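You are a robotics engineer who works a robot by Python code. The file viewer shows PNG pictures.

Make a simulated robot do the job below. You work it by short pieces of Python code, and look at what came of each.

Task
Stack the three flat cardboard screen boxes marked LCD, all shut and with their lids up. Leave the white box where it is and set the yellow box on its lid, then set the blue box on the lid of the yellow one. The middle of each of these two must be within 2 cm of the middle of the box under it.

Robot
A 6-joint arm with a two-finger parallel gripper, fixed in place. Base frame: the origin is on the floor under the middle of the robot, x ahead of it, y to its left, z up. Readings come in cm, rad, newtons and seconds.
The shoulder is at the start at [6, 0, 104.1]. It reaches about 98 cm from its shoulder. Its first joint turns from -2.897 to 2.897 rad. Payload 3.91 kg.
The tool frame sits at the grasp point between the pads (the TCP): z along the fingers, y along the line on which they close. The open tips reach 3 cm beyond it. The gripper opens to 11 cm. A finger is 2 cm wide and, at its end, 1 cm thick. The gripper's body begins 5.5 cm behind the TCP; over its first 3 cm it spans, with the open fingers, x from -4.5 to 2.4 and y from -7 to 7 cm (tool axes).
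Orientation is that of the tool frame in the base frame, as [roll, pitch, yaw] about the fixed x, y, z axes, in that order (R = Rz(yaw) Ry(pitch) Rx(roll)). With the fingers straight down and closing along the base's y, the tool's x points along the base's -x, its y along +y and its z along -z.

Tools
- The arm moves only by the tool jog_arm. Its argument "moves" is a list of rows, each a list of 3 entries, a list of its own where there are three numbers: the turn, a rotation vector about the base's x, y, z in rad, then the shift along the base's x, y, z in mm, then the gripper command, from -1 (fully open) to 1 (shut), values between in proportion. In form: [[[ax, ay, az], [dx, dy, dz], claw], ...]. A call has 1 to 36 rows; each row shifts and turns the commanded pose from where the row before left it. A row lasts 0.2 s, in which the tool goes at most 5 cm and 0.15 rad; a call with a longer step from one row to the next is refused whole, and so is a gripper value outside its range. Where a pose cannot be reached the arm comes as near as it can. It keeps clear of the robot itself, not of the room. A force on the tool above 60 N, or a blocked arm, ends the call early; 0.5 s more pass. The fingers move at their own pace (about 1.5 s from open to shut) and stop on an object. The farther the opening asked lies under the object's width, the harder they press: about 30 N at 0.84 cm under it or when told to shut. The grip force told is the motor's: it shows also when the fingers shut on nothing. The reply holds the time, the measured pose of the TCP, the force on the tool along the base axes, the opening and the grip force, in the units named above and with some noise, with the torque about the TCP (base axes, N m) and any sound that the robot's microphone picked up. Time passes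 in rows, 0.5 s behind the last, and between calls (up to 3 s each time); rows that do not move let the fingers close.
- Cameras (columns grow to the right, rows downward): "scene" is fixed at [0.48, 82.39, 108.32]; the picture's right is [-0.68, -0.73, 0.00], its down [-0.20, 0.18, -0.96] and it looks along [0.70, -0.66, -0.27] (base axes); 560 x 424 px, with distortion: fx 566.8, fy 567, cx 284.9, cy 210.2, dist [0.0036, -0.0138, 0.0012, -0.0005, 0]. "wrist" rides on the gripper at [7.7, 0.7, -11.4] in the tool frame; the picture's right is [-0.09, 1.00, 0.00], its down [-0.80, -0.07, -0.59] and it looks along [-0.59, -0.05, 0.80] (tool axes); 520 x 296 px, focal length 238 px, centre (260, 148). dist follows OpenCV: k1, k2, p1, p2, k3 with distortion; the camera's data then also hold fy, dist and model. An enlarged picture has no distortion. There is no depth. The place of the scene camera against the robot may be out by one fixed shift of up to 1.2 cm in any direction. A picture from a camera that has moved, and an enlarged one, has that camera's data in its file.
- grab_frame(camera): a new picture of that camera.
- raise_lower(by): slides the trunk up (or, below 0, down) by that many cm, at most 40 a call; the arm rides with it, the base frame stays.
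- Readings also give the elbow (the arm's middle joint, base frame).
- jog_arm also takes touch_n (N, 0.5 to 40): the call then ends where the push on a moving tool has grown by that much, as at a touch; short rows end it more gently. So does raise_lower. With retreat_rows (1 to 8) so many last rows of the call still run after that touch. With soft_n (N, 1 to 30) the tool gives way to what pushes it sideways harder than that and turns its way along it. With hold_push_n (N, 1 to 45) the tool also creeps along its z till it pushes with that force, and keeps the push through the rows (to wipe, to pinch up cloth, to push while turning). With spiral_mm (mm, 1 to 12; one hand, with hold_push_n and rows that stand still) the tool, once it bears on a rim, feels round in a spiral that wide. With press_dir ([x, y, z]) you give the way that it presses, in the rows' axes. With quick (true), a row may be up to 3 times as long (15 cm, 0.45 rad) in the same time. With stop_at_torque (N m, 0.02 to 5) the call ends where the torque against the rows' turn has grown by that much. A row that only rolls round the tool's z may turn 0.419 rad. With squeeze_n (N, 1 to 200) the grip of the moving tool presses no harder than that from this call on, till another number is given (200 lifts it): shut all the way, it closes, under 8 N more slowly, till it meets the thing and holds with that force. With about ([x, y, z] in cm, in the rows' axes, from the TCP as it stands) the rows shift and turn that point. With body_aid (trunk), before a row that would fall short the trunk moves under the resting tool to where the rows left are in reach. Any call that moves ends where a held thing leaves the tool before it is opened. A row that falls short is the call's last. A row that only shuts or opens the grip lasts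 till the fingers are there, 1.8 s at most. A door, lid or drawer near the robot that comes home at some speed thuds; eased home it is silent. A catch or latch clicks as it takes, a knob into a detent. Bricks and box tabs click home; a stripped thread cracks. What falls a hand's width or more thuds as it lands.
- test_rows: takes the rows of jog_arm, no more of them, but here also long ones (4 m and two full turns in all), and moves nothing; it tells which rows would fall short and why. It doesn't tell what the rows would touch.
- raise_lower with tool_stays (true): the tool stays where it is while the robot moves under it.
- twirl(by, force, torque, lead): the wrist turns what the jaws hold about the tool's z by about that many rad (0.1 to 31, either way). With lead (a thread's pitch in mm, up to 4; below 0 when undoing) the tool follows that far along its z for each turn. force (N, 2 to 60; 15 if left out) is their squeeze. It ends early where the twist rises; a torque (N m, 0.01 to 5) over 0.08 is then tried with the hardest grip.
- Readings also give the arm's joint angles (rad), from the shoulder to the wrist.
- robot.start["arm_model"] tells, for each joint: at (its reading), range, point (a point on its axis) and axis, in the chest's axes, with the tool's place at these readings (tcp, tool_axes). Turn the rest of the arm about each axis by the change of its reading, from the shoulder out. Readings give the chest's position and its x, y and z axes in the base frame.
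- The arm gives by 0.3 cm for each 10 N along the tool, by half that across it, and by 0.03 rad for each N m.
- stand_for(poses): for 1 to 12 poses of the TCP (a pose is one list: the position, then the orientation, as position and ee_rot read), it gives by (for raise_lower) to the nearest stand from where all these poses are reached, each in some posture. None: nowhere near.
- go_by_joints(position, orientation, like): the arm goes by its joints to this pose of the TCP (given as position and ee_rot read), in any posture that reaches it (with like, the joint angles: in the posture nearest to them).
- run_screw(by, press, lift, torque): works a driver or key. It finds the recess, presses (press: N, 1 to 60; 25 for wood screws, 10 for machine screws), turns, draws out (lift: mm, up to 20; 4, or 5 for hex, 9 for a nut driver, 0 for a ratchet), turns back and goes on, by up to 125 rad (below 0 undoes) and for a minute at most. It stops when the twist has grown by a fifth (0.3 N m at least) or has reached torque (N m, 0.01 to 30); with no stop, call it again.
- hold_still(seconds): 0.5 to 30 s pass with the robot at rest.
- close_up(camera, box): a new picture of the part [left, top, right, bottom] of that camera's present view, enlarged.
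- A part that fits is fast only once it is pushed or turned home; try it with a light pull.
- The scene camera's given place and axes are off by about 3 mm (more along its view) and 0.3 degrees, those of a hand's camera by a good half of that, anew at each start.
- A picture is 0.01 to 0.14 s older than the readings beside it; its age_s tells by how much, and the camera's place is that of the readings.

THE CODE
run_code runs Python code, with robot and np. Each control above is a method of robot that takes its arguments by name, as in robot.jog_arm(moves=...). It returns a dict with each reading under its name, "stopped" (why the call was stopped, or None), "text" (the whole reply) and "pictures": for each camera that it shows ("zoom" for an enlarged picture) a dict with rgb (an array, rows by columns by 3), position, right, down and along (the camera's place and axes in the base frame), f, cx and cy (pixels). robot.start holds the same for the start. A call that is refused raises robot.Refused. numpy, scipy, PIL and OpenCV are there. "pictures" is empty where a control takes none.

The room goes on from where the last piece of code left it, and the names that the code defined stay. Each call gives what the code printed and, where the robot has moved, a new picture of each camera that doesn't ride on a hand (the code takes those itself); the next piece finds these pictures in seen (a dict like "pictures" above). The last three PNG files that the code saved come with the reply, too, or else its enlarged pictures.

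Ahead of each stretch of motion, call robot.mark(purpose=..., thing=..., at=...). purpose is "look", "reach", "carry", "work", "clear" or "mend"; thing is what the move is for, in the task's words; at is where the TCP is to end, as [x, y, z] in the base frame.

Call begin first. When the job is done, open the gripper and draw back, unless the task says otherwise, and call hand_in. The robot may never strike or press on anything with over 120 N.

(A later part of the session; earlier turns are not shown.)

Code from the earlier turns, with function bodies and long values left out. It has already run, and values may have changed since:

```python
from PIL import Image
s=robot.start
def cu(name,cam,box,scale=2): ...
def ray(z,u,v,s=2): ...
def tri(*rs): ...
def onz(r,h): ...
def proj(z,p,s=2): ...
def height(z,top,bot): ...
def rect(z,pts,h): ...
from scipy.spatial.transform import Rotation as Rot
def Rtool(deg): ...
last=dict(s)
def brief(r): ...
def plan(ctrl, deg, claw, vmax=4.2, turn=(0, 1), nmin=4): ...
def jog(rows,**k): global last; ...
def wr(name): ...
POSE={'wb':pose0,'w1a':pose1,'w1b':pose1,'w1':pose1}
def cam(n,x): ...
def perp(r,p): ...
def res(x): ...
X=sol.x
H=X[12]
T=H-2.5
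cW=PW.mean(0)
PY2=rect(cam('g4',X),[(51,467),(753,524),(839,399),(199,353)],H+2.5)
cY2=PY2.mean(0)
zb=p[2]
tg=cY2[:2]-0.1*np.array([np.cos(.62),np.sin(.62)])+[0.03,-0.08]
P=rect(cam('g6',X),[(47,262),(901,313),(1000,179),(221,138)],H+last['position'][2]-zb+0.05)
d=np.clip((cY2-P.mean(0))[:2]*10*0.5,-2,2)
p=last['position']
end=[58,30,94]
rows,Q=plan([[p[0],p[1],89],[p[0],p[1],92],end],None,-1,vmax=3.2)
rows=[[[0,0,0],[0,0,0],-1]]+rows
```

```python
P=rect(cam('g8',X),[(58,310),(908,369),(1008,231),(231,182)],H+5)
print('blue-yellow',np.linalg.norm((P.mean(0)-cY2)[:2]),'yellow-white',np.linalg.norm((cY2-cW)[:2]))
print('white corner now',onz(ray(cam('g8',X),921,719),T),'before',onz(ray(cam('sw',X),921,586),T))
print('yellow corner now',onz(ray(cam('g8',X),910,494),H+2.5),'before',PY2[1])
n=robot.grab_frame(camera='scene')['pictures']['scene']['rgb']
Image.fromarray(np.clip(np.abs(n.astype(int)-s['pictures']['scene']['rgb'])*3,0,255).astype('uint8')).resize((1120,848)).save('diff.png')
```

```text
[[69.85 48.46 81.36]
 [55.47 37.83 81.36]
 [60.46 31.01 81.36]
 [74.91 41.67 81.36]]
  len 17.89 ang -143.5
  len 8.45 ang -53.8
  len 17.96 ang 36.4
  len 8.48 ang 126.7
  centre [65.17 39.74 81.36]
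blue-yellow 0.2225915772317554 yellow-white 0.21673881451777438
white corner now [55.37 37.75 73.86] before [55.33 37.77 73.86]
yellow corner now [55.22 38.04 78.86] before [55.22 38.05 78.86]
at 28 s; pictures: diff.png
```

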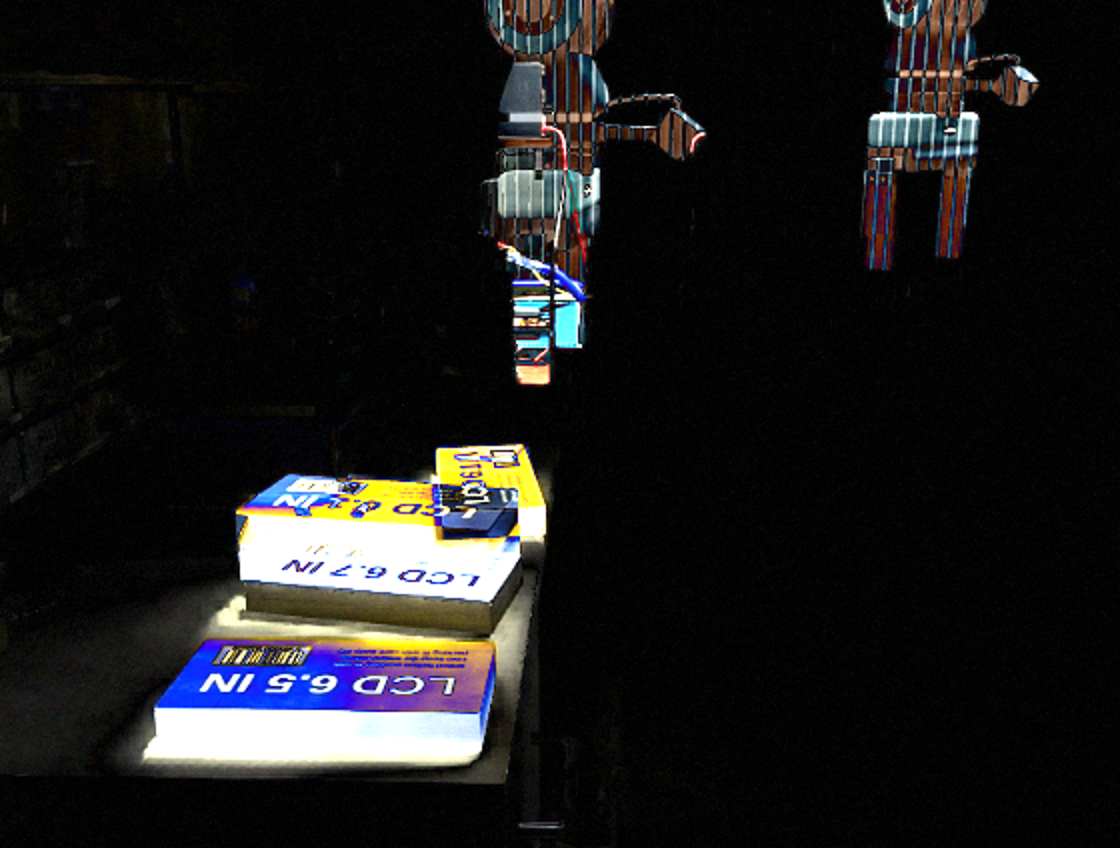

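Request:
hand_in()

```text
Handed in.
```

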